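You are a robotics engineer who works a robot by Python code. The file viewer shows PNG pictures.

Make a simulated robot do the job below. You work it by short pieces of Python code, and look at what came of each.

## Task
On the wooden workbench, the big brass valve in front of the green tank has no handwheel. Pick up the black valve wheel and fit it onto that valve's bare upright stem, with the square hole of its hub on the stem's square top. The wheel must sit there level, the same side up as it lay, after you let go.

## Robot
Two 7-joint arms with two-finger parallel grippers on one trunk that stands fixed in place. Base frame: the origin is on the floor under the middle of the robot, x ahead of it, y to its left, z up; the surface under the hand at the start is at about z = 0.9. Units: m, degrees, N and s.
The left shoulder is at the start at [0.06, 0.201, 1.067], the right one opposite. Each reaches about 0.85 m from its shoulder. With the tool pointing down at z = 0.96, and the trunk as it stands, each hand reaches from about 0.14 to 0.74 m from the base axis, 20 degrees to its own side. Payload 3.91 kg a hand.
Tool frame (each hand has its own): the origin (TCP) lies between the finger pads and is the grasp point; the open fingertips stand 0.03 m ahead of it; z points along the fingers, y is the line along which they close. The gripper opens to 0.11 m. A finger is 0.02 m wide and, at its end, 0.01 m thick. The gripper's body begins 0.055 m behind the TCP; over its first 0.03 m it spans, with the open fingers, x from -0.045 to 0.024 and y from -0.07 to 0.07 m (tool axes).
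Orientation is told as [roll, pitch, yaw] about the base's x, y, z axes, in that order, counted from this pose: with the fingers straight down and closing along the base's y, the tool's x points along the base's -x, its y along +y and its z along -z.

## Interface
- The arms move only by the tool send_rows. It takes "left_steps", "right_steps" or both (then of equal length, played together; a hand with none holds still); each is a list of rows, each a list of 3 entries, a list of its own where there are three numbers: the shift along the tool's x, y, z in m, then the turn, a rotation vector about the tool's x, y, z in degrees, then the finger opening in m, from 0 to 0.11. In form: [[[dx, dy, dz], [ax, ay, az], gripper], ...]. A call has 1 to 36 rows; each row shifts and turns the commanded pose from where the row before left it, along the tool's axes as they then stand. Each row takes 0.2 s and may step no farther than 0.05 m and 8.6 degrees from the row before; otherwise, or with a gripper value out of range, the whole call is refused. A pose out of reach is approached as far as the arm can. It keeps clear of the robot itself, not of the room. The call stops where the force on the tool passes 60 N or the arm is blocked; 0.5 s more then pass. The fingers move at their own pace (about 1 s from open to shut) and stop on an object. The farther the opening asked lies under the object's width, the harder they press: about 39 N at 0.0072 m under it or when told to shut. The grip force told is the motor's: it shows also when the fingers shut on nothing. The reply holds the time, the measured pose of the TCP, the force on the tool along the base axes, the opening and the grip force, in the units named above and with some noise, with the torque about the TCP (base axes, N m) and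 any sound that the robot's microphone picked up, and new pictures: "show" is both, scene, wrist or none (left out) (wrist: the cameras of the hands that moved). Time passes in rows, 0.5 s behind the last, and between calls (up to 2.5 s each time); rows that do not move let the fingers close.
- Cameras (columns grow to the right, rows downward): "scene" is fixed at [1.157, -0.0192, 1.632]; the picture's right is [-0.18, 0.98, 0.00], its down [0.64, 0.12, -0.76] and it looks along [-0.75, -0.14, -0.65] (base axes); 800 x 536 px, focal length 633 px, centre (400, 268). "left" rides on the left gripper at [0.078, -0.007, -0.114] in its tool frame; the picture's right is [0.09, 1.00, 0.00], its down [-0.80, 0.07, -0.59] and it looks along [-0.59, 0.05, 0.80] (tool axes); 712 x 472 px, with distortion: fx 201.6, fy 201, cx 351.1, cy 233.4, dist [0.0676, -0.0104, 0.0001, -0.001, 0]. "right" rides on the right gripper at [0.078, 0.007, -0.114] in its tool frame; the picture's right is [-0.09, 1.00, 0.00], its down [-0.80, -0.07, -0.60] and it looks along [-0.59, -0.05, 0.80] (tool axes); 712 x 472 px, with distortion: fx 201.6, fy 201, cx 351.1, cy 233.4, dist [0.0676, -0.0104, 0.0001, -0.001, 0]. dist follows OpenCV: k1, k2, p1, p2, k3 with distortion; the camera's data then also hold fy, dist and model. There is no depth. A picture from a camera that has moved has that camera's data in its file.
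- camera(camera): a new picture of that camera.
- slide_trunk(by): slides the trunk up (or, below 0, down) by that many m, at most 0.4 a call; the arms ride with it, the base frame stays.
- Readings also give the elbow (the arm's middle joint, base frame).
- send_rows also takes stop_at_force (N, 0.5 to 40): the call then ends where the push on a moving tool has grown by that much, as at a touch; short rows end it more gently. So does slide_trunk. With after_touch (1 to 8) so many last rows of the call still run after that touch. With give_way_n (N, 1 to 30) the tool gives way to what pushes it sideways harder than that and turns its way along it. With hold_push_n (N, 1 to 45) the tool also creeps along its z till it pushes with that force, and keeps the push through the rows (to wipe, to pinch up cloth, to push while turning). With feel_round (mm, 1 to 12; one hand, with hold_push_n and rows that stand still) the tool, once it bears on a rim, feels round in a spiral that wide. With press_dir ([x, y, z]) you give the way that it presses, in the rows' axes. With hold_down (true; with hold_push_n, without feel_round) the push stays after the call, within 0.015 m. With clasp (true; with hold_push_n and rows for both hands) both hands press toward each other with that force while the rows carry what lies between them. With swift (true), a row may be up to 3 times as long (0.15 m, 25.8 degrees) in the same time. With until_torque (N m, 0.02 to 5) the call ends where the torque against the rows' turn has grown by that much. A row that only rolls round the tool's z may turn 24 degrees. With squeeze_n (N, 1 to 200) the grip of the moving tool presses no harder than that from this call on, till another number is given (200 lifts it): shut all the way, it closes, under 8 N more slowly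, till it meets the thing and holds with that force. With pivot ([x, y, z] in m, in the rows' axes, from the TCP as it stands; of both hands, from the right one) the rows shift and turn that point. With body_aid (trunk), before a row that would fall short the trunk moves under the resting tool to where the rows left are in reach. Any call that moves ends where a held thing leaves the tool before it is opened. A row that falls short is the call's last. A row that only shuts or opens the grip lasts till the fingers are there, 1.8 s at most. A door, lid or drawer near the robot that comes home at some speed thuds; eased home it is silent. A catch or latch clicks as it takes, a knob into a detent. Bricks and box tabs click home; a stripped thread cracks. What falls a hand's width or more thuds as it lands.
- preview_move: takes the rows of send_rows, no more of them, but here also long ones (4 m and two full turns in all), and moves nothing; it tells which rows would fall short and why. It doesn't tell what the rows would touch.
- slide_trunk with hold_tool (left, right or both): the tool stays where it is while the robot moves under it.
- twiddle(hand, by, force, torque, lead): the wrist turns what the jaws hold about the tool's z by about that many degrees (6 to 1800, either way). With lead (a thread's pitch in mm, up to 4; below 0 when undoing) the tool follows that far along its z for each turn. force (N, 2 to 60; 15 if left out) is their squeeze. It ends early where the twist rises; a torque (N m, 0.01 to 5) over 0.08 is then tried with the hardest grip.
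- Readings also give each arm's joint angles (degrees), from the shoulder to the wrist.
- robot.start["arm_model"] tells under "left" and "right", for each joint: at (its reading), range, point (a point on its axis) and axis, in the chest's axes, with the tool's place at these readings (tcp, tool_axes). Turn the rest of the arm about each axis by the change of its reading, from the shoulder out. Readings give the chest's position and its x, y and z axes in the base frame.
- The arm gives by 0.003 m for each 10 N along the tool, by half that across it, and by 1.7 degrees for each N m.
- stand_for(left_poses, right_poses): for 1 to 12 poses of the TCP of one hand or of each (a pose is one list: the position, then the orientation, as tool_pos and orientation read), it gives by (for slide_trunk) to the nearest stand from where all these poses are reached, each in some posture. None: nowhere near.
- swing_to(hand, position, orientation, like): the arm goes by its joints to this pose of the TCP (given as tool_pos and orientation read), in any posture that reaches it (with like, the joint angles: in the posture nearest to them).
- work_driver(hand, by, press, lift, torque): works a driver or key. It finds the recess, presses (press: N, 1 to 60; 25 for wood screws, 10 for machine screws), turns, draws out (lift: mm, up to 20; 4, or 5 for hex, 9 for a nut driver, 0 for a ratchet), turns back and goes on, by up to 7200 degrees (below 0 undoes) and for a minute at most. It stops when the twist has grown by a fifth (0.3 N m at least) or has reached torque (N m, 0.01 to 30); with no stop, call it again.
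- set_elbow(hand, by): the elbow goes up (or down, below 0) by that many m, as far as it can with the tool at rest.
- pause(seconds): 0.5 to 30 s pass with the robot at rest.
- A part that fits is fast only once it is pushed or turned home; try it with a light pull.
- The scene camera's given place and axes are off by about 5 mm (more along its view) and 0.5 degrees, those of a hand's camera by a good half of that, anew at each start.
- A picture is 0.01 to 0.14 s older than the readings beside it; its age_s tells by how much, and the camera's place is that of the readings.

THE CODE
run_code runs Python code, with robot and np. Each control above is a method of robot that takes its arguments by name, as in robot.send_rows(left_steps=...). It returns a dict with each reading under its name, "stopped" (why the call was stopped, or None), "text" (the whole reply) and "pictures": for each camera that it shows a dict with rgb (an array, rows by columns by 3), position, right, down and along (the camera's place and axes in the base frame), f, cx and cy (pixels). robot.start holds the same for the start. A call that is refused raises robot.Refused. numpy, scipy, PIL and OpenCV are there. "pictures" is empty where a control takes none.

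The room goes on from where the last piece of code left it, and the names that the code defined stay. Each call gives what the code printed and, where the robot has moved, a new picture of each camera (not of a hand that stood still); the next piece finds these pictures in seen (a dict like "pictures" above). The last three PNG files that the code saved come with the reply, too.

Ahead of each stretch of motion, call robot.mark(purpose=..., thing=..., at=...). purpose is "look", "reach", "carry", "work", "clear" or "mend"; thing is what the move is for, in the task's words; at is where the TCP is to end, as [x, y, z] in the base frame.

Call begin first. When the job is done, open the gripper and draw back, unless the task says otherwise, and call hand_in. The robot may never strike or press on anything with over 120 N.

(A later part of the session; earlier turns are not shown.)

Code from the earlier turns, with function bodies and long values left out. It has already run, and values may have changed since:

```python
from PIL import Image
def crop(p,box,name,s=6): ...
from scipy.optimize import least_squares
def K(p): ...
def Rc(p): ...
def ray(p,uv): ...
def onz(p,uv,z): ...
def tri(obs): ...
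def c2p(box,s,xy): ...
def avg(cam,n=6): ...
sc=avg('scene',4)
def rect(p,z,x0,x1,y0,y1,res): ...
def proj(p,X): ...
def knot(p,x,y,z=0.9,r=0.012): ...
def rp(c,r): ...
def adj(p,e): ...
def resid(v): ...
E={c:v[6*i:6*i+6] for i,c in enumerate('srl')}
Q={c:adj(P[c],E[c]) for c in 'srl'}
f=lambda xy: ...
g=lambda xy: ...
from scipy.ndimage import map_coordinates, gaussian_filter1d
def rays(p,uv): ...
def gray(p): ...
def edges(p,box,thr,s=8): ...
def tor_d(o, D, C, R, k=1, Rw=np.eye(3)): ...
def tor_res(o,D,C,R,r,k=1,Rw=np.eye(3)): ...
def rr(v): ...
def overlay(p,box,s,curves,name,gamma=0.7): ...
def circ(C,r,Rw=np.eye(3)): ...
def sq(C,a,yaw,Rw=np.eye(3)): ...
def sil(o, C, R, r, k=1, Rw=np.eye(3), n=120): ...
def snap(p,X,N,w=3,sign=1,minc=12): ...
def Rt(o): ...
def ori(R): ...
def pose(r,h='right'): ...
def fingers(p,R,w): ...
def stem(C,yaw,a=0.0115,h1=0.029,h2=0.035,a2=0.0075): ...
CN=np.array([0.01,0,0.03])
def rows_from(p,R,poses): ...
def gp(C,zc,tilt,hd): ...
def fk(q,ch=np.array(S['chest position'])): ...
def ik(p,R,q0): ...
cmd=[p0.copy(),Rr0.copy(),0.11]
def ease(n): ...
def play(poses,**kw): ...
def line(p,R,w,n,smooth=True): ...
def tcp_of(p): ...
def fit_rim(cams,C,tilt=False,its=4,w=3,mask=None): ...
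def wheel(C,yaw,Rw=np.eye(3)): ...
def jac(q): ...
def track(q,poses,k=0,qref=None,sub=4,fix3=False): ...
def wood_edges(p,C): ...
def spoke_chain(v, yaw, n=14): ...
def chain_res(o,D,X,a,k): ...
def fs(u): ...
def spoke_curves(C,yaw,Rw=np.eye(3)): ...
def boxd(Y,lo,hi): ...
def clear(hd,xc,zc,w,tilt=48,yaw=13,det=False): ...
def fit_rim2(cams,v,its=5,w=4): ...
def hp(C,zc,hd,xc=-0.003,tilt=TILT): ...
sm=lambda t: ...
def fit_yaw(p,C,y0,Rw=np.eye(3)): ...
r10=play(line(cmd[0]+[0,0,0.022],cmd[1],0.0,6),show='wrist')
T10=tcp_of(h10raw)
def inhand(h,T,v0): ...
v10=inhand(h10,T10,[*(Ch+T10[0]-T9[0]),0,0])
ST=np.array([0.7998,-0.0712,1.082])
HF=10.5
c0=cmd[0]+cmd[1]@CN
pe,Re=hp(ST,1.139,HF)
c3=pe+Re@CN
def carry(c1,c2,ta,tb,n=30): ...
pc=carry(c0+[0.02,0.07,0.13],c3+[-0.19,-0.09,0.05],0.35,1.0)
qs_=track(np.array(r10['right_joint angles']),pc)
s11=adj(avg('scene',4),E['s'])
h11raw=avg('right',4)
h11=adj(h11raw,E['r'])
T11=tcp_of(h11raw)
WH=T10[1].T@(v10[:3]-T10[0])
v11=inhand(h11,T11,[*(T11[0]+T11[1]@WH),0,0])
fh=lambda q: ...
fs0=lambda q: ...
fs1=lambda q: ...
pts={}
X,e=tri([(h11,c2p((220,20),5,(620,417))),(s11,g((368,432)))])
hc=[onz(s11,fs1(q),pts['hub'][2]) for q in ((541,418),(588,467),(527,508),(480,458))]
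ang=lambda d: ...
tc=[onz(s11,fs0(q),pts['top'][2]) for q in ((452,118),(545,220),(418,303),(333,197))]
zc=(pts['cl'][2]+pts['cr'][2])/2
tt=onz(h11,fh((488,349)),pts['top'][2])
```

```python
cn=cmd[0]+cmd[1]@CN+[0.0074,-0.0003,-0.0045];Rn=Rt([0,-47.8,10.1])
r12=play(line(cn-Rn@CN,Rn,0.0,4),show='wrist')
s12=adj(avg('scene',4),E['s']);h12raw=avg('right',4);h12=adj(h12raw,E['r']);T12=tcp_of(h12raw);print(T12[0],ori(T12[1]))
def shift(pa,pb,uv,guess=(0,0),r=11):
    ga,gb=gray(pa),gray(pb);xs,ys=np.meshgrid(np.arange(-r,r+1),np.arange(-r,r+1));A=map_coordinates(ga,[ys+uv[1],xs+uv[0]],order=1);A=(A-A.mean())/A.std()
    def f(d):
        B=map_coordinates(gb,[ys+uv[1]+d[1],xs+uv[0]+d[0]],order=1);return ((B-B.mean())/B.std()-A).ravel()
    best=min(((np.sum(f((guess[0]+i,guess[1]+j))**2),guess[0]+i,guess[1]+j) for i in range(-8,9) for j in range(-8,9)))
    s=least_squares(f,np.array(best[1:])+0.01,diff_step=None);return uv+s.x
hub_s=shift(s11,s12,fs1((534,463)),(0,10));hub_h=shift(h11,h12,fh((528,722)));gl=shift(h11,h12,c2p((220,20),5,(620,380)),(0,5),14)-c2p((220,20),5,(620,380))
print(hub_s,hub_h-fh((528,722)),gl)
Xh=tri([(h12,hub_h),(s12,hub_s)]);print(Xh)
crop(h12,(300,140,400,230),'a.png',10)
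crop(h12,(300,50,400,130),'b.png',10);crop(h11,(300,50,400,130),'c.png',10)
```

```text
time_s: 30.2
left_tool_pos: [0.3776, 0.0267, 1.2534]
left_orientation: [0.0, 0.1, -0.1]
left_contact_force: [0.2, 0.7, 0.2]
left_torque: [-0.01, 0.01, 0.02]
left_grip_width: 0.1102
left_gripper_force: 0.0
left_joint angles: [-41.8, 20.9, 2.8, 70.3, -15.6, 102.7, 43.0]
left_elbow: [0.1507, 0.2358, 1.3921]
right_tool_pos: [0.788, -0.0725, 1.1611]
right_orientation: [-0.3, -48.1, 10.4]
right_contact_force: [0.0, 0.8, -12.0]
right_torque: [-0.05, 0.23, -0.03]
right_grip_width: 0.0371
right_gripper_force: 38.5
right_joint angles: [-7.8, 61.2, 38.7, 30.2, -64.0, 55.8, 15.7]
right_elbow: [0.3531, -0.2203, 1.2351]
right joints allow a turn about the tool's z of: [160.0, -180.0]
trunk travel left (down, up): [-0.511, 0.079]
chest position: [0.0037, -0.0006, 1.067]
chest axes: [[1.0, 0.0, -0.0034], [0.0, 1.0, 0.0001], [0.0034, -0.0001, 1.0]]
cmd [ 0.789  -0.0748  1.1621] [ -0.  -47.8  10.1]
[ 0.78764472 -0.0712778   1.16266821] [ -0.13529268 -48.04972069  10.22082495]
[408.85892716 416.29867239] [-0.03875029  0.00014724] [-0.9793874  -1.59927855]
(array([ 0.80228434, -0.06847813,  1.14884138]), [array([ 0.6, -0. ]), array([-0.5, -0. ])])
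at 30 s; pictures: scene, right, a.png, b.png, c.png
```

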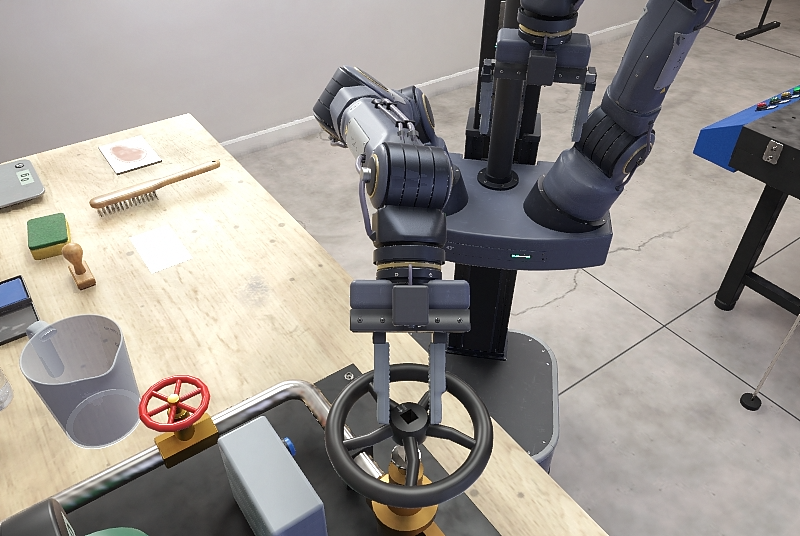

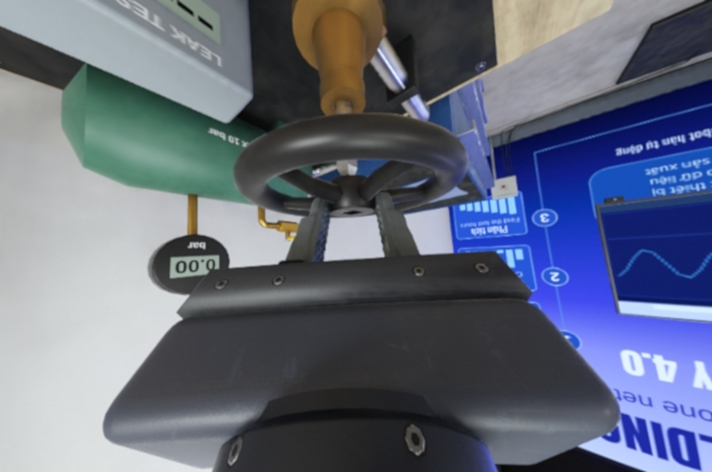

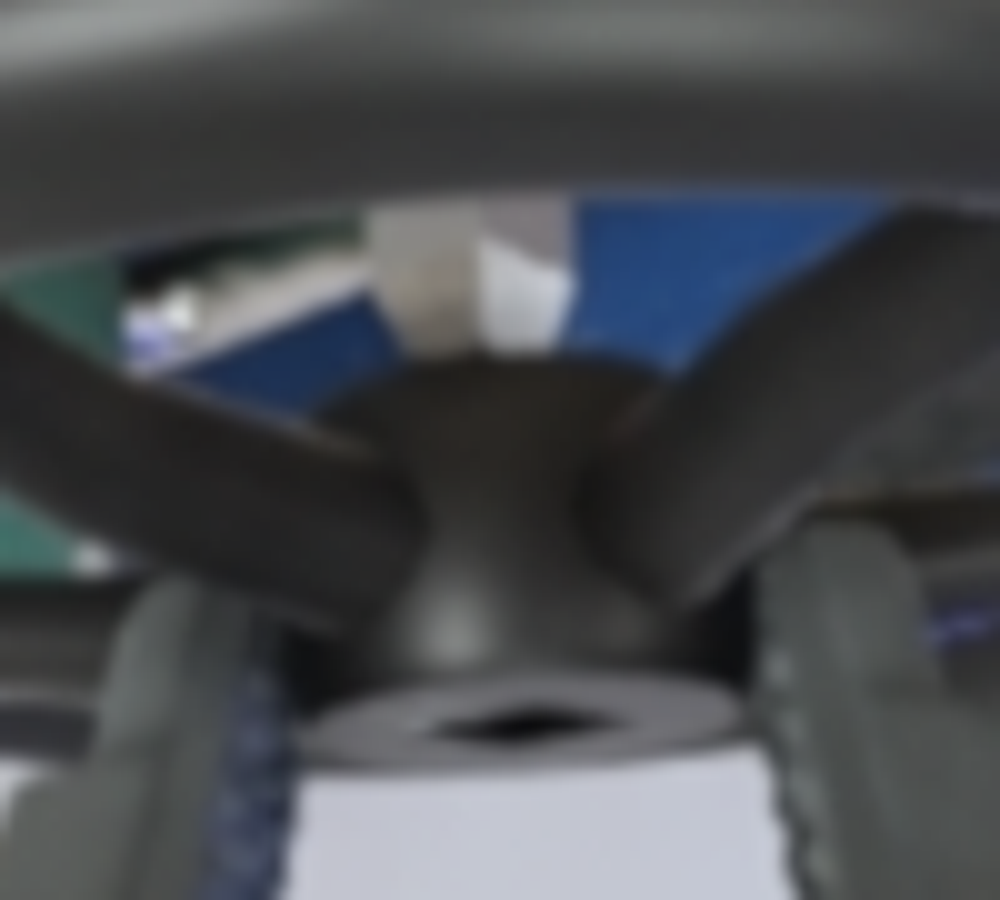

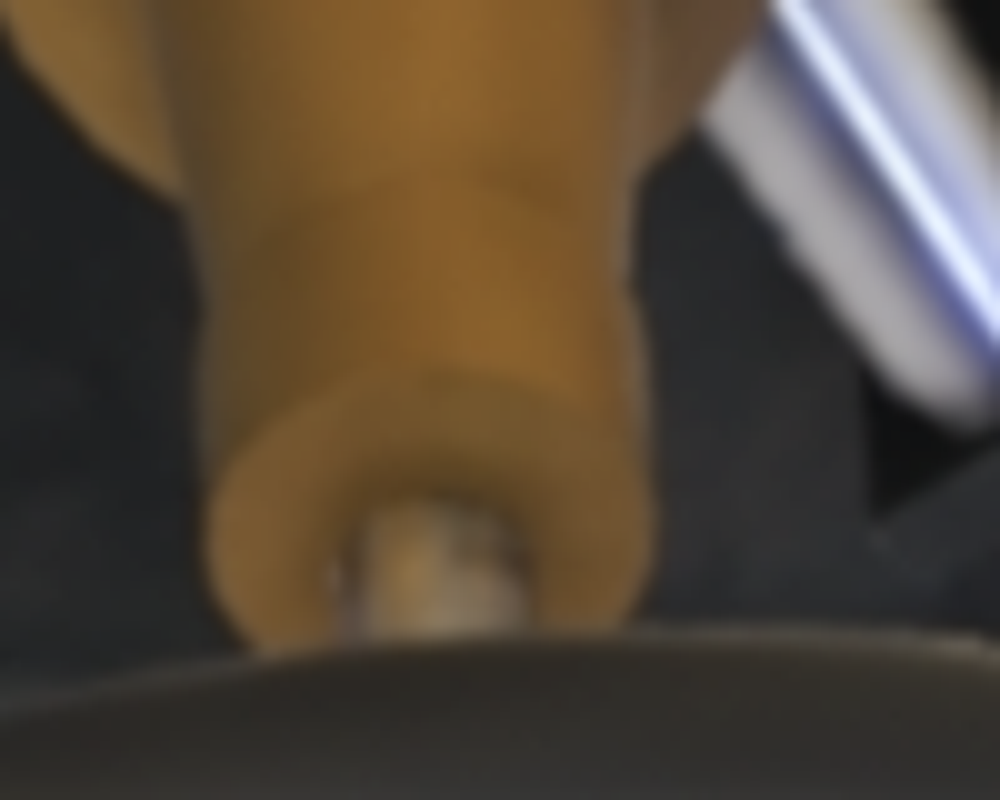

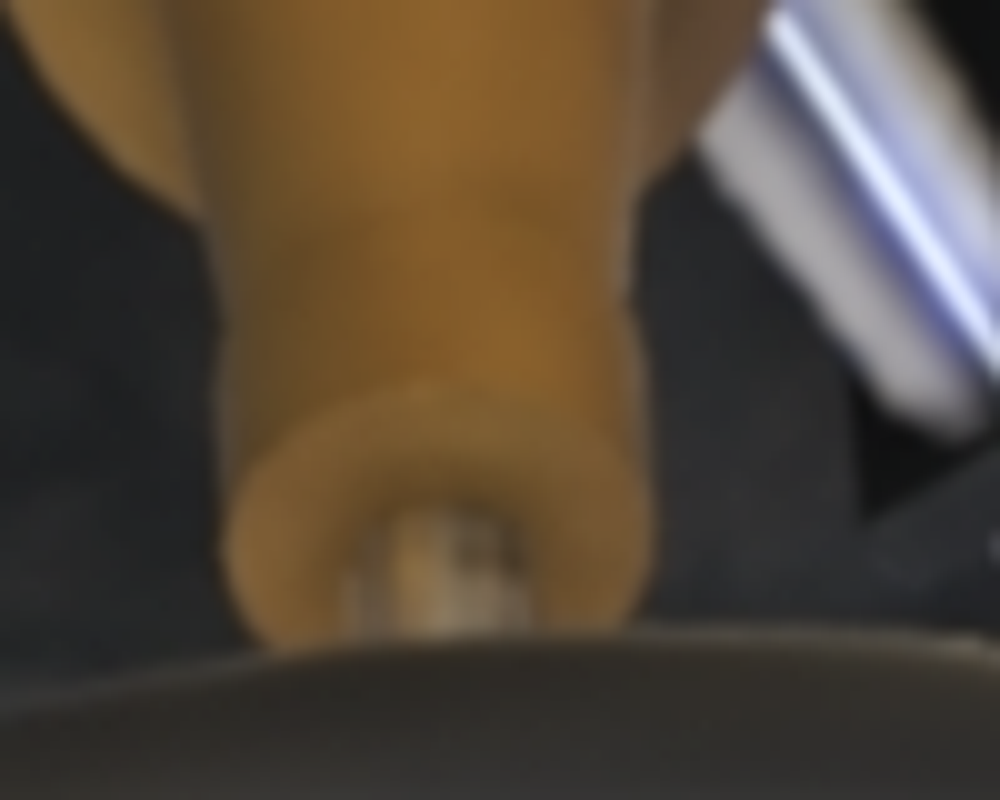

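```python
a=tri([(h12,fh((370,285))),(s12,fs0((275,282)))]);b=tri([(h12,fh((574,278))),(s12,fs0((603,325)))])
m=(a[0]+b[0])/2;print(a,b);print('stem - hub top',(m-Xh[0]).round(4))
print(tri([(h12,c2p((300,50),10,(431,522))),(s12,g((368,432)))]))
print(fit_rim2([s12],[*(Xh[0]-[0,0,0.0184]),0,0],w=3), onz(s12,hub_s,Xh[0][2]), onz(s12,fs0((439,303)),m[2]))
```

```text
(array([ 0.80293066, -0.07825354,  1.11412991]), [array([ 0.8, -0.1]), array([-0.7, -0.1])]) (array([ 0.80251342, -0.0624022 ,  1.11392733]), [array([ 0.9, -0. ]), array([-0.7,  0. ])])
stem - hub top [ 0.0004 -0.0018 -0.0348]
(array([ 0.80197488, -0.07050802,  1.06174558]), [array([ 0.7, -0. ]), array([-0.5, -0. ])])
rim [ 0.8022 -0.0679  1.1306] [-0.25 -0.73] res 0.19 [175]
[ 0.80218566 -0.06789506  1.13055741 -0.00440719 -0.01272022] [ 0.8022182  -0.06799932  1.14884138] [ 0.80261423 -0.06966797  1.11402862]
at 30 s; pictures: none, as the robot has not moved
```

```python
pc_=cmd[0]+[0.0006,-0.0016,0]
pa=[(cmd[0]+[0.0004,-0.0011,-0.0003],cmd[1],0.0)]+[(pc_-[0,0,z],cmd[1],0.0) for z in [0.001,0.002,0.0035,0.005,0.0065,0.008,0.0095,0.011,0.0125,0.014]+list(np.arange(0.0165,0.035,0.0025))+[0.0355,0.037,0.038,0.039,0.040]]
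print(robot.preview_move(right_steps=rows_from(cmd[0],cmd[1],pa))['text'])
robot.mark(purpose='carry',thing='lower the black valve wheel onto the square top of the stem',at=pa[-1][0].tolist())
r13=play(pa,stop_at_force=8,show='wrist')
s13=adj(avg('scene',3),E['s']);h13raw=avg('right',3);h13=adj(h13raw,E['r']);T13=tcp_of(h13raw);print(T13[0],ori(T13[1]))
crop(h13,(300,140,400,240),'a.png',10)
crop(s13,(320,370,500,536),'b.png',6)
```

```text
every row is in reach
time_s: 34.4
left_tool_pos: [0.3775, 0.027, 1.2534]
left_orientation: [0.0, 0.1, -0.1]
left_contact_force: [-0.2, -0.2, 0.2]
left_torque: [-0.02, 0.03, 0.01]
left_grip_width: 0.1102
left_gripper_force: 0.1
left_joint angles: [-41.8, 20.9, 2.8, 70.3, -15.6, 102.7, 43.0]
left_elbow: [0.1507, 0.2358, 1.3921]
right_tool_pos: [0.787, -0.0751, 1.1314]
right_orientation: [-0.1, -47.6, 10.4]
right_contact_force: [-0.9, 2.2, -12.6]
right_torque: [0.04, 0.24, 0.06]
right_grip_width: 0.0369
right_gripper_force: 38.8
right_joint angles: [-5.3, 61.0, 37.2, 36.1, -64.2, 51.8, 18.9]
right_elbow: [0.3519, -0.2324, 1.23]
right joints allow a turn about the tool's z of: [160.0, -190.0]
trunk travel left (down, up): [-0.511, 0.079]
chest position: [0.0035, -0.0003, 1.067]
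chest axes: [[1.0, 0.0, -0.0032], [0.0, 1.0, -0.0001], [0.0032, 0.0001, 1.0]]
stopped in row 19 (right hand): the force on the tool changed by as much as was asked; the commanded pose now lies on the row's line, as far along as the tool got
cmd [ 0.7896 -0.0764  1.1221] [ -0.  -47.8  10.1]
[ 0.78809204 -0.07434276  1.13151939] [  0.02291224 -47.61885468  10.15646263]
at 34 s; pictures: scene, right, a.png, b.png
```

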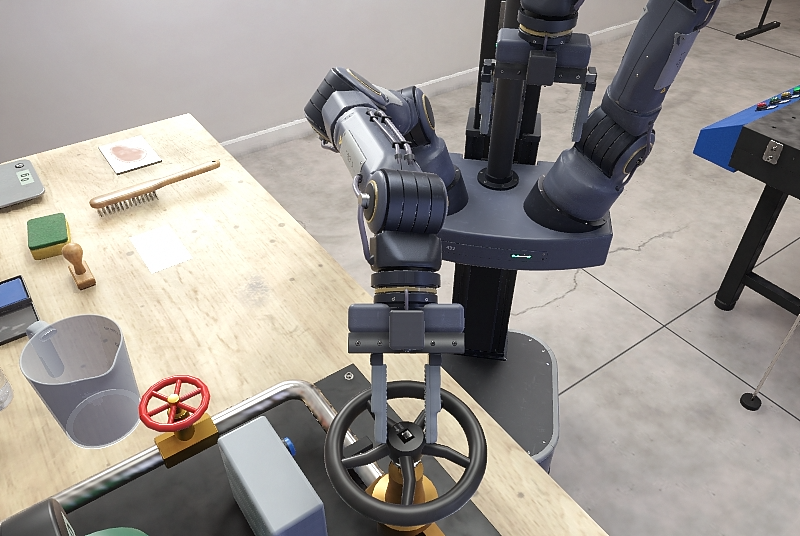

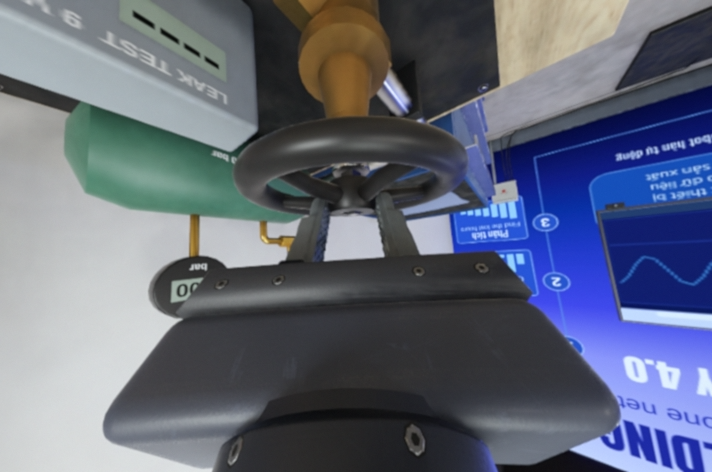

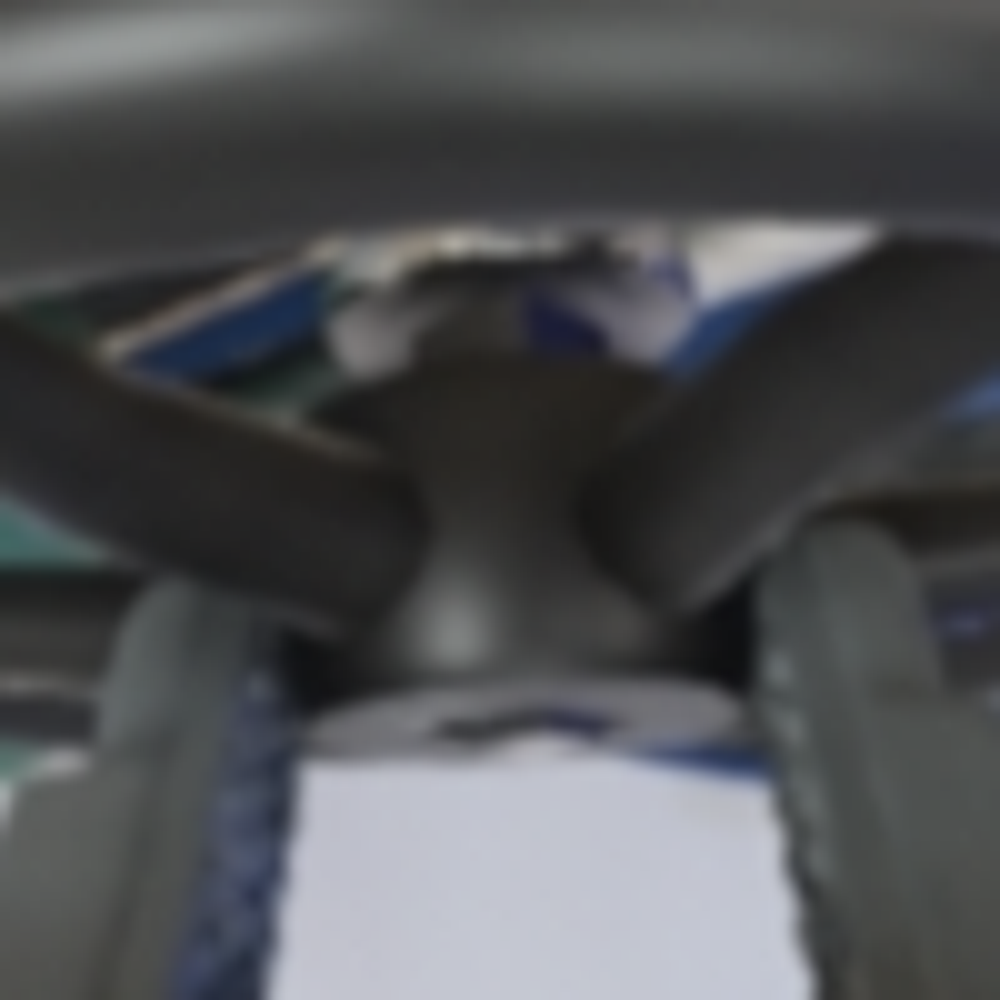

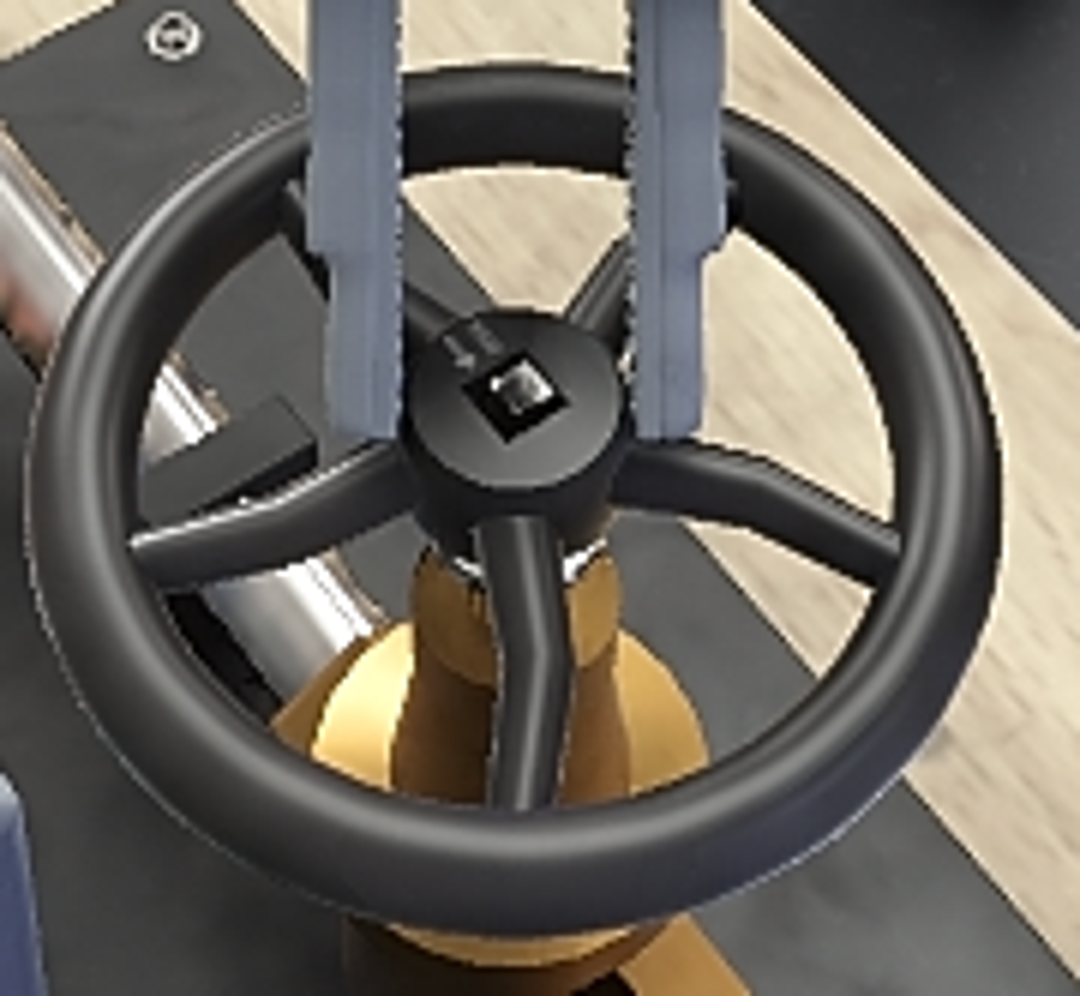

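```python
print(fit_rim2([s13],[0.8026,-0.0697,1.100,0,0],w=4))
cmd[0]=np.array([0.7896,-0.0764,1.1305]);b_=cmd[0].copy()
pa=[(b_+[0,0.0004*min(1,z/0.003),-z],cmd[1],0.0) for z in np.arange(0.001,0.0111,0.001)]
r14=play(pa,stop_at_force=14,show='wrist')
s14=adj(avg('scene',3),E['s']);h14raw=avg('right',3);h14=adj(h14raw,E['r']);T14=tcp_of(h14raw);print(T14[0],ori(T14[1]))
fit_rim2([s14],[0.8026,-0.0697,1.093,0,0],w=4)
crop(h14,(300,140,400,240),'a.png',10)
crop(s14,(320,370,500,536),'b.png',6)
```

```text
rim [ 0.8012 -0.0706  1.0991] [0.06 1.3 ] res 0.2 [189]
[ 0.80117306 -0.07063999  1.0991311   0.00096585  0.0227378 ]
time_s: 36.8
left_tool_pos: [0.3772, 0.0271, 1.2535]
left_orientation: [0.0, 0.1, -0.1]
left_contact_force: [-1.0, -0.3, -0.1]
left_torque: [0.0, -0.01, 0.04]
left_grip_width: 0.1102
left_gripper_force: 0.0
left_joint angles: [-41.8, 21.0, 2.8, 70.3, -15.6, 102.7, 43.0]
left_elbow: [0.1507, 0.2358, 1.3921]
right_tool_pos: [0.7884, -0.0749, 1.1236]
right_orientation: [-0.2, -47.6, 10.4]
right_contact_force: [-3.3, 3.5, -8.2]
right_torque: [-0.02, 0.15, 0.08]
right_grip_width: 0.0369
right_gripper_force: 38.7
right_joint angles: [-4.8, 61.2, 36.7, 37.2, -64.4, 50.6, 19.6]
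right_elbow: [0.3551, -0.2346, 1.2262]
right joints allow a turn about the tool's z of: [160.0, -190.0]
trunk travel left (down, up): [-0.511, 0.079]
chest position: [0.0028, 0.0005, 1.0659]
chest axes: [[1.0, 0.0, -0.0027], [0.0, 1.0, -0.0001], [0.0027, 0.0001, 1.0]]
cmd [ 0.7896 -0.076   1.1195] [ -0.  -47.8  10.1]
[ 0.78948353 -0.07447812  1.12383363] [ -0.05978586 -47.7469606   10.37453319]
rim [ 0.8018 -0.07    1.0916] [0.05 1.01] res 0.2 [182]
at 37 s; pictures: scene, right, a.png, b.png
```

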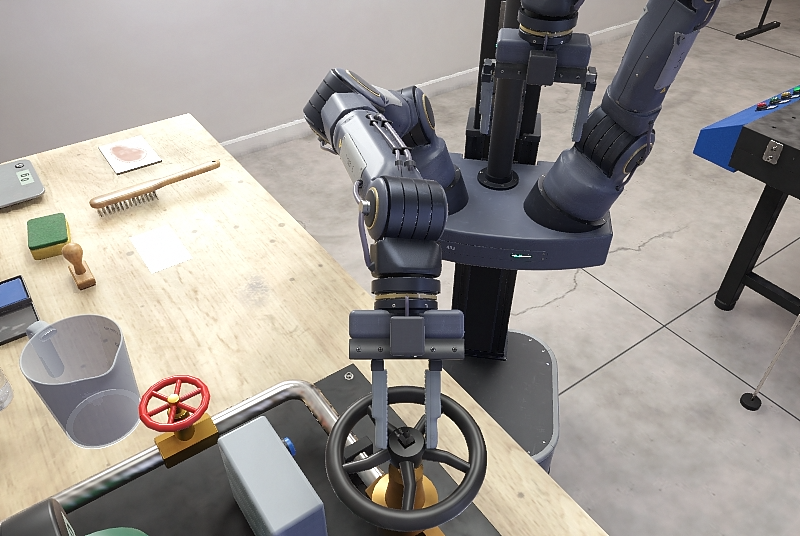

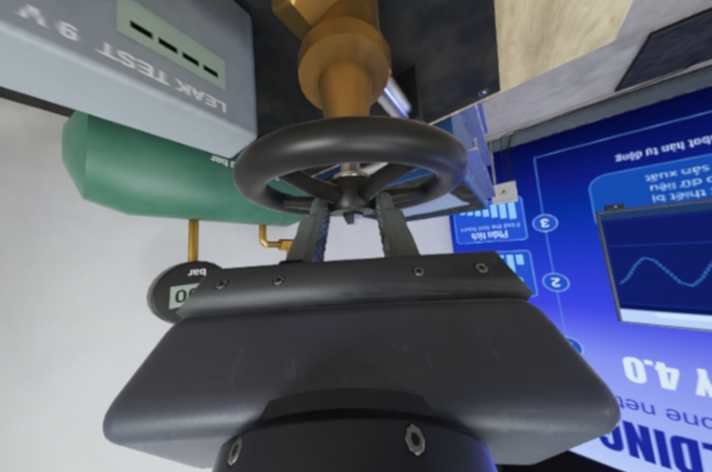

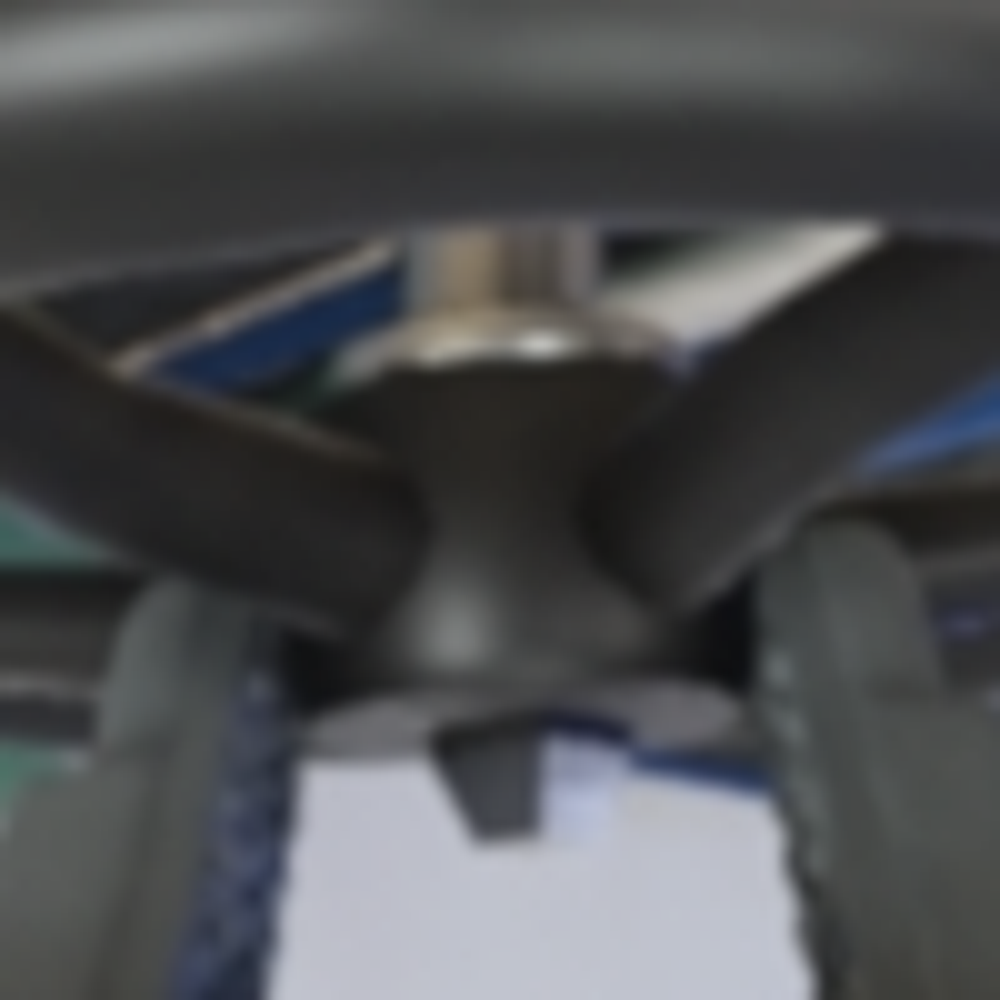

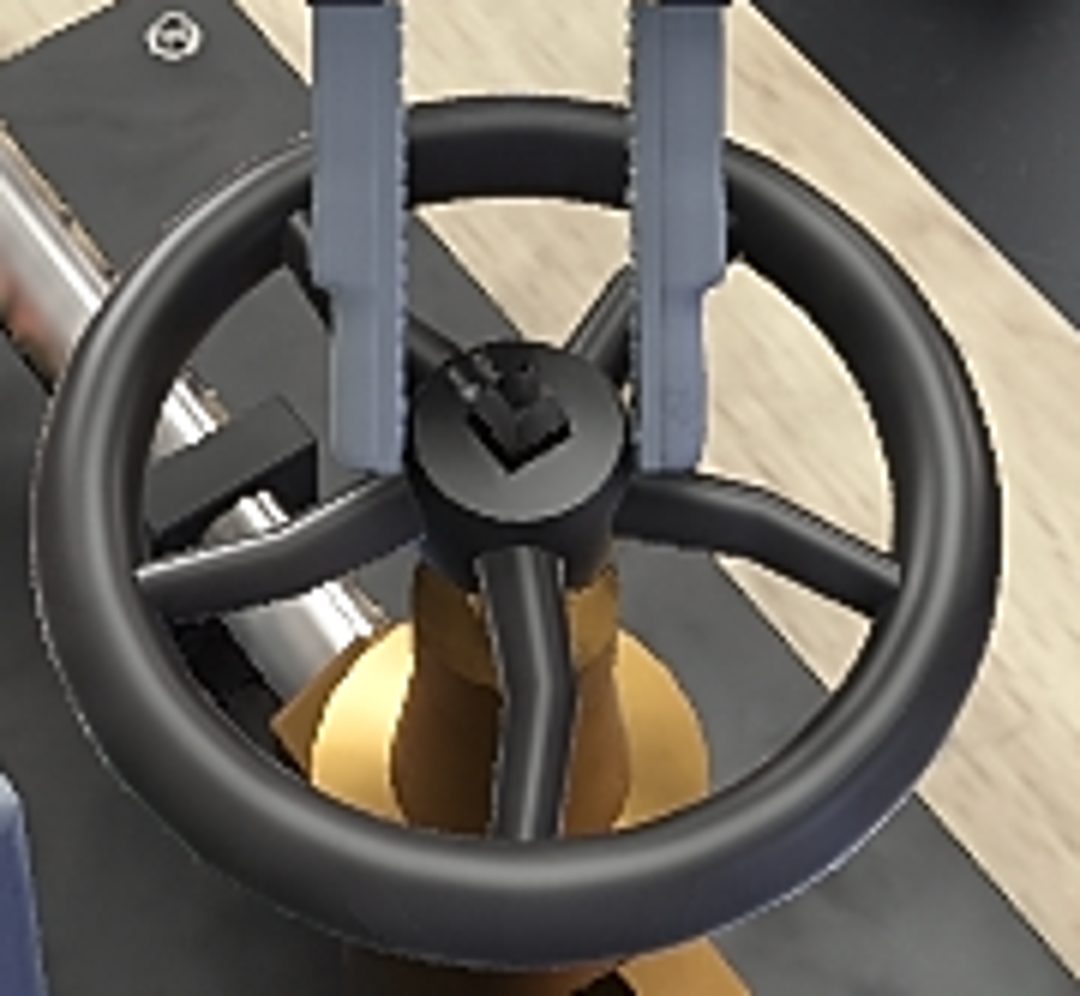

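```python
b_=cmd[0].copy()
pa=[(b_+np.array([-0.001,0.001,-0.004])*t,cmd[1],0.0) for t in (0.25,0.5,0.75,1,1,1)]
robot.mark(purpose='work',thing='press the black valve wheel home on the stem',at=[0.7886,-0.075,1.1232])
r15=play(pa,stop_at_force=16,show='wrist')
s15=adj(avg('scene',3),E['s']);h15=avg('right',3)
fit_rim2([s15],[0.8026,-0.0697,1.092,0,0],w=4);print(shift(s14,s15,np.array([406.,441.]))-[406,441])
crop(h15,(300,140,400,240),'a.png',10)
```

```text
time_s: 38.2
left_tool_pos: [0.3772, 0.0271, 1.2534]
left_orientation: [0.0, 0.1, 0.0]
left_contact_force: [0.3, 0.2, 0.3]
left_mean force: [0.07, -0.28, 0.05]
left_torque: [0.03, -0.02, 0.01]
left_grip_width: 0.1102
left_gripper_force: 0.0
left_joint angles: [-41.7, 21.0, 2.8, 70.2, -15.6, 102.6, 42.9]
left_elbow: [0.1507, 0.2358, 1.3921]
right_tool_pos: [0.7882, -0.0749, 1.1232]
right_orientation: [-0.3, -48.4, 10.4]
right_contact_force: [-2.3, 2.5, -4.0]
right_mean force: [-2.09, 2.41, -3.25]
right_torque: [0.0, 0.04, 0.1]
right_grip_width: 0.0369
right_gripper_force: 38.8
right_joint angles: [-4.6, 60.8, 36.3, 38.4, -64.8, 49.4, 20.7]
right_elbow: [0.3568, -0.2367, 1.231]
right joints allow a turn about the tool's z of: [160.0, -190.0]
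trunk travel left (down, up): [-0.511, 0.079]
chest position: [0.0025, 0.0005, 1.0659]
chest axes: [[1.0, 0.0001, -0.0024], [-0.0001, 1.0, -0.0001], [0.0024, 0.0001, 1.0]]
cmd [ 0.7886 -0.075   1.1155] [ -0.  -47.8  10.1]
rim [ 0.8018 -0.07    1.0911] [0.14 0.31] res 0.2 [187]
[0.00279109 0.0409754 ]
at 38 s; pictures: scene, a.png
```

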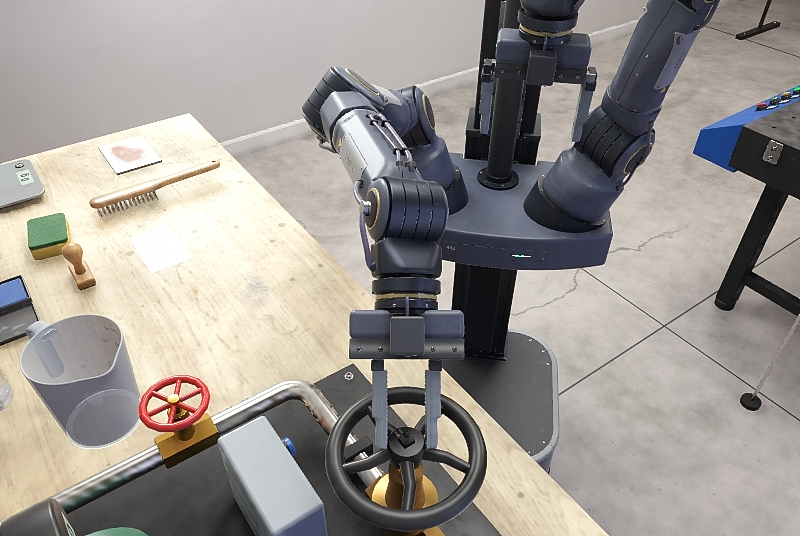

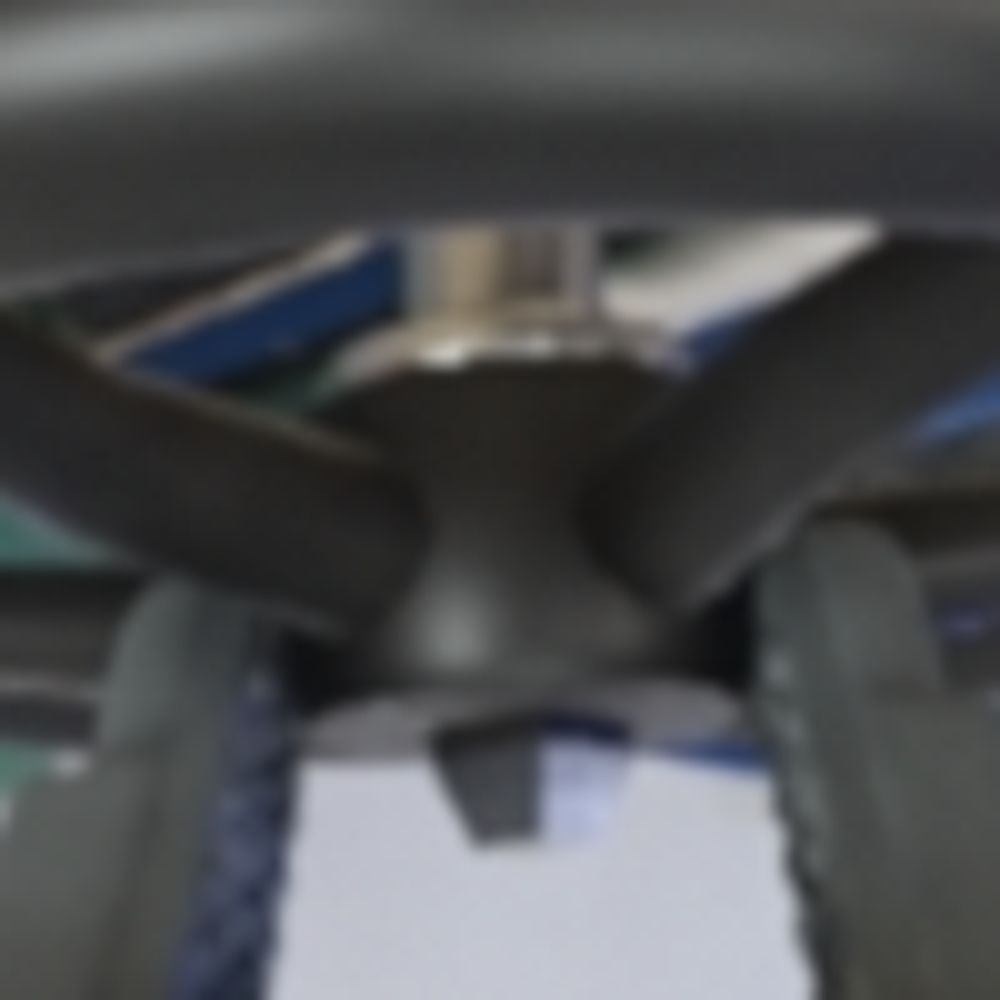

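```python
b_=cmd[0].copy();R_=cmd[1]
e1_=b_+[-0.001,0,0.004]
pa=[(b_+[0,0,0.001],R_,0.06),(b_+[-0.0005,0,0.002],R_,0.06),(b_+[-0.0008,0,0.003],R_,0.06),(e1_,R_,0.06)]+[(e1_+np.array([-0.10,-0.03,0.095])*t,R_,0.06+0.02*t) for t in ease(10)]
print(robot.preview_move(right_steps=rows_from(cmd[0],cmd[1],pa))['text'])
robot.mark(purpose='clear',thing='black valve wheel on the stem',at=pa[-1][0].tolist())
r16=play(pa,show='wrist')
s16=adj(avg('scene',3),E['s']);h16=adj(avg('right',3),E['r'])
fit_rim2([s16],[0.8018,-0.07,1.091,0,0],w=4)
crop(s16,(320,370,500,536),'a.png',6);crop(h16,(300,50,440,170),'b.png',7)
d=np.abs(s16['rgb'].astype(int)-sc['rgb']).max(2);Image.fromarray(np.clip(d*3,0,255).astype(np.uint8)).save('c.png')
```

```text
every row is in reach
time_s: 42.7
left_tool_pos: [0.3773, 0.0264, 1.2535]
left_orientation: [0.0, 0.1, -0.1]
left_contact_force: [0.2, -0.3, 0.0]
left_torque: [0.0, 0.03, -0.01]
left_grip_width: 0.1102
left_gripper_force: 0.1
left_joint angles: [-41.7, 21.1, 2.8, 70.2, -15.6, 102.6, 42.9]
left_elbow: [0.1512, 0.235, 1.3916]
right_tool_pos: [0.6866, -0.103, 1.218]
right_orientation: [-0.2, -48.1, 9.9]
right_contact_force: [-0.4, 0.5, -0.5]
right_torque: [-0.03, 0.01, 0.03]
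right_grip_width: 0.0789
right_gripper_force: 0.1
right_joint angles: [0.5, 39.1, 39.4, 60.9, -61.4, 54.3, 28.0]
right_elbow: [0.2742, -0.2936, 1.3155]
right joints allow a turn about the tool's z of: [150.0, -200.0]
trunk travel left (down, up): [-0.511, 0.079]
chest position: [0.0019, -0.0007, 1.0678]
chest axes: [[1.0, 0.0, -0.0021], [0.0, 1.0, 0.0004], [0.0021, -0.0004, 1.0]]
cmd [ 0.6876 -0.105   1.2145] [ -0.  -47.8  10.1]
rim [ 0.8011 -0.0708  1.0909] [-0.24 -0.13] res 0.21 [195]
at 43 s; pictures: scene, right, a.png, b.png, c.png
```

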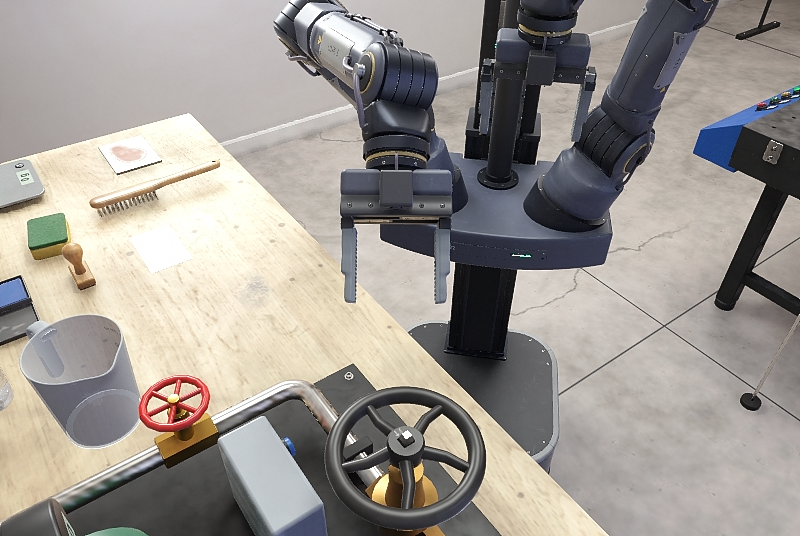

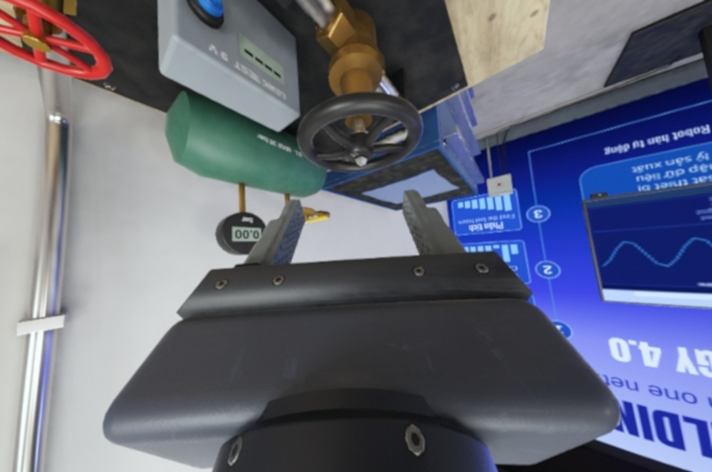

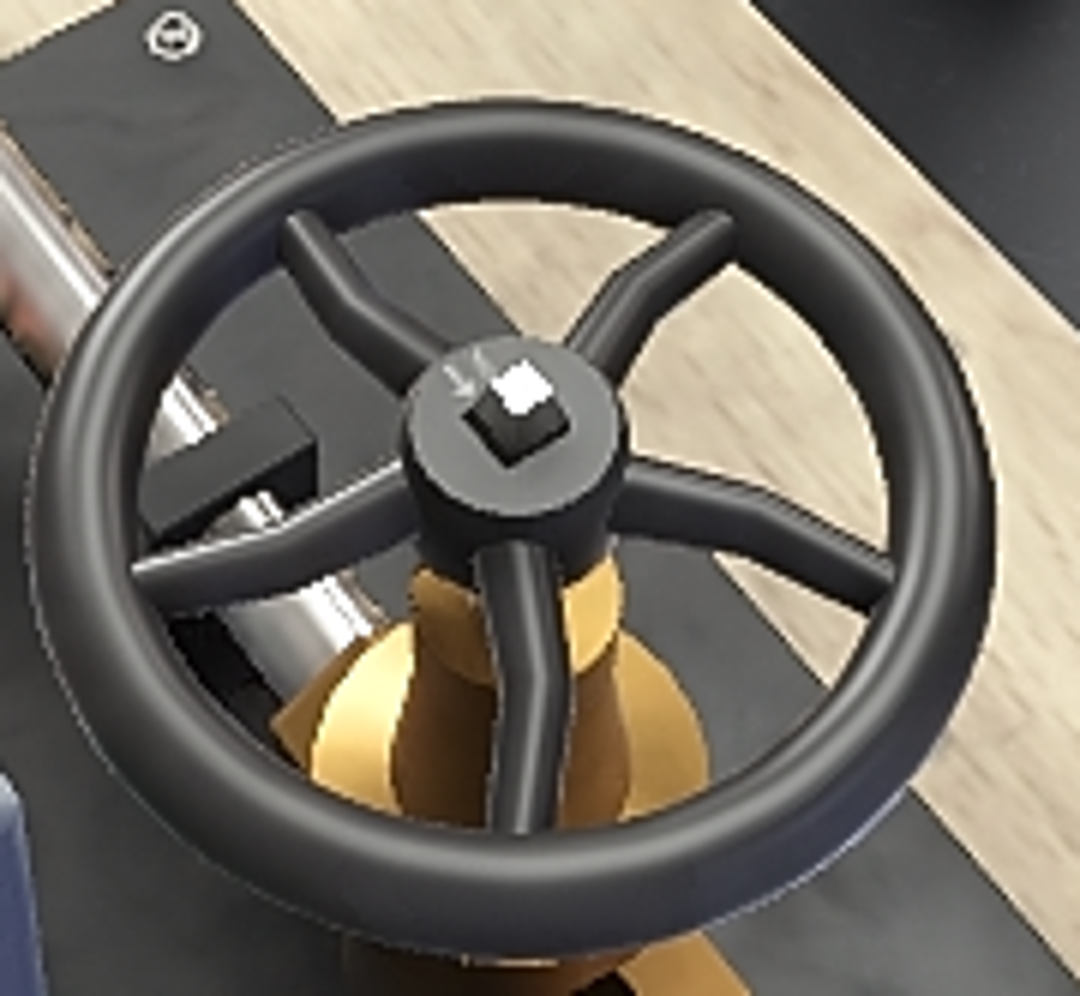

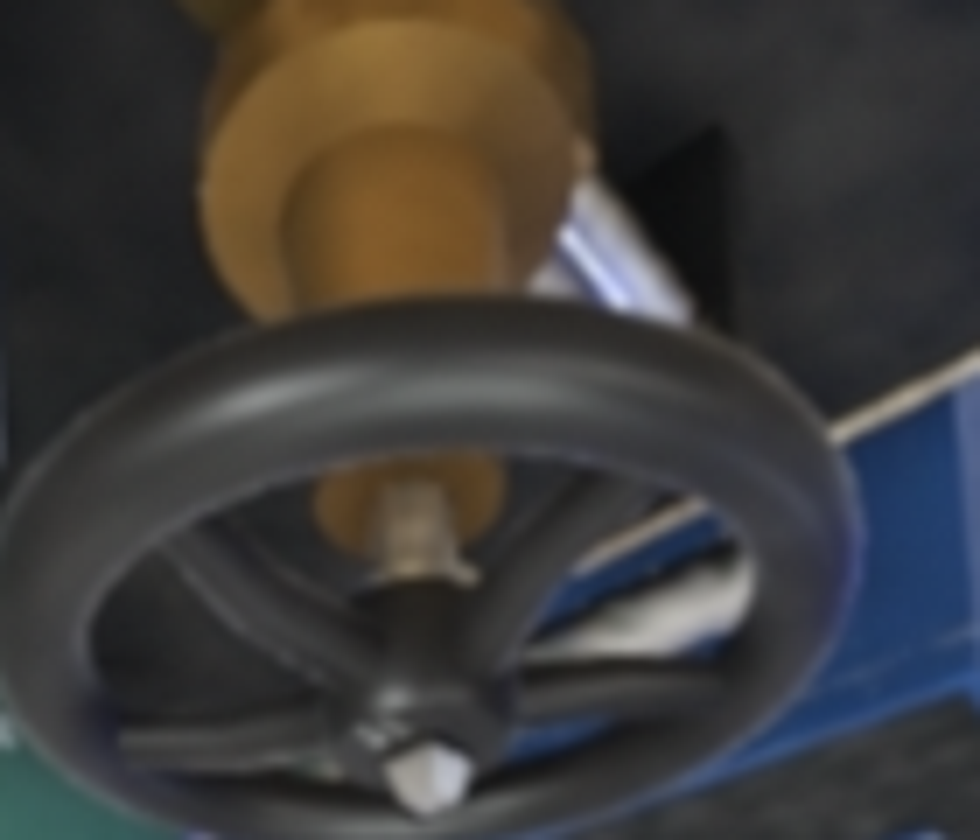

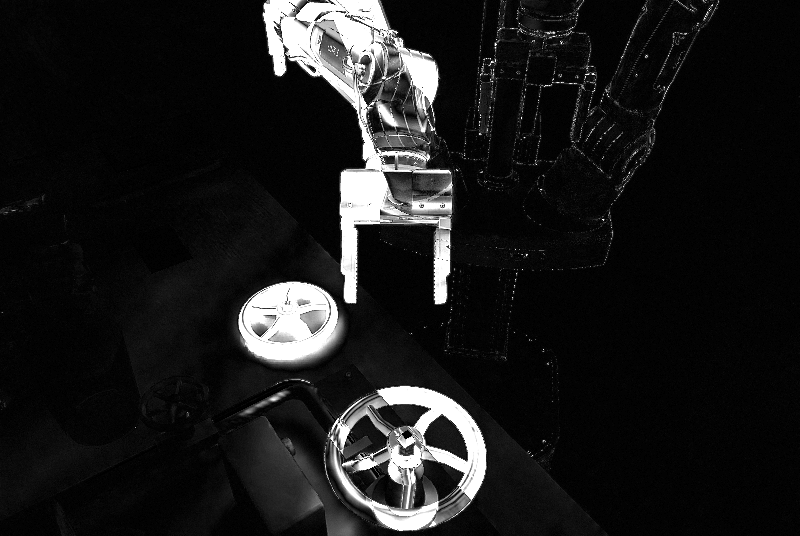

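Request:
hand_in()

```text
Handed in.
```

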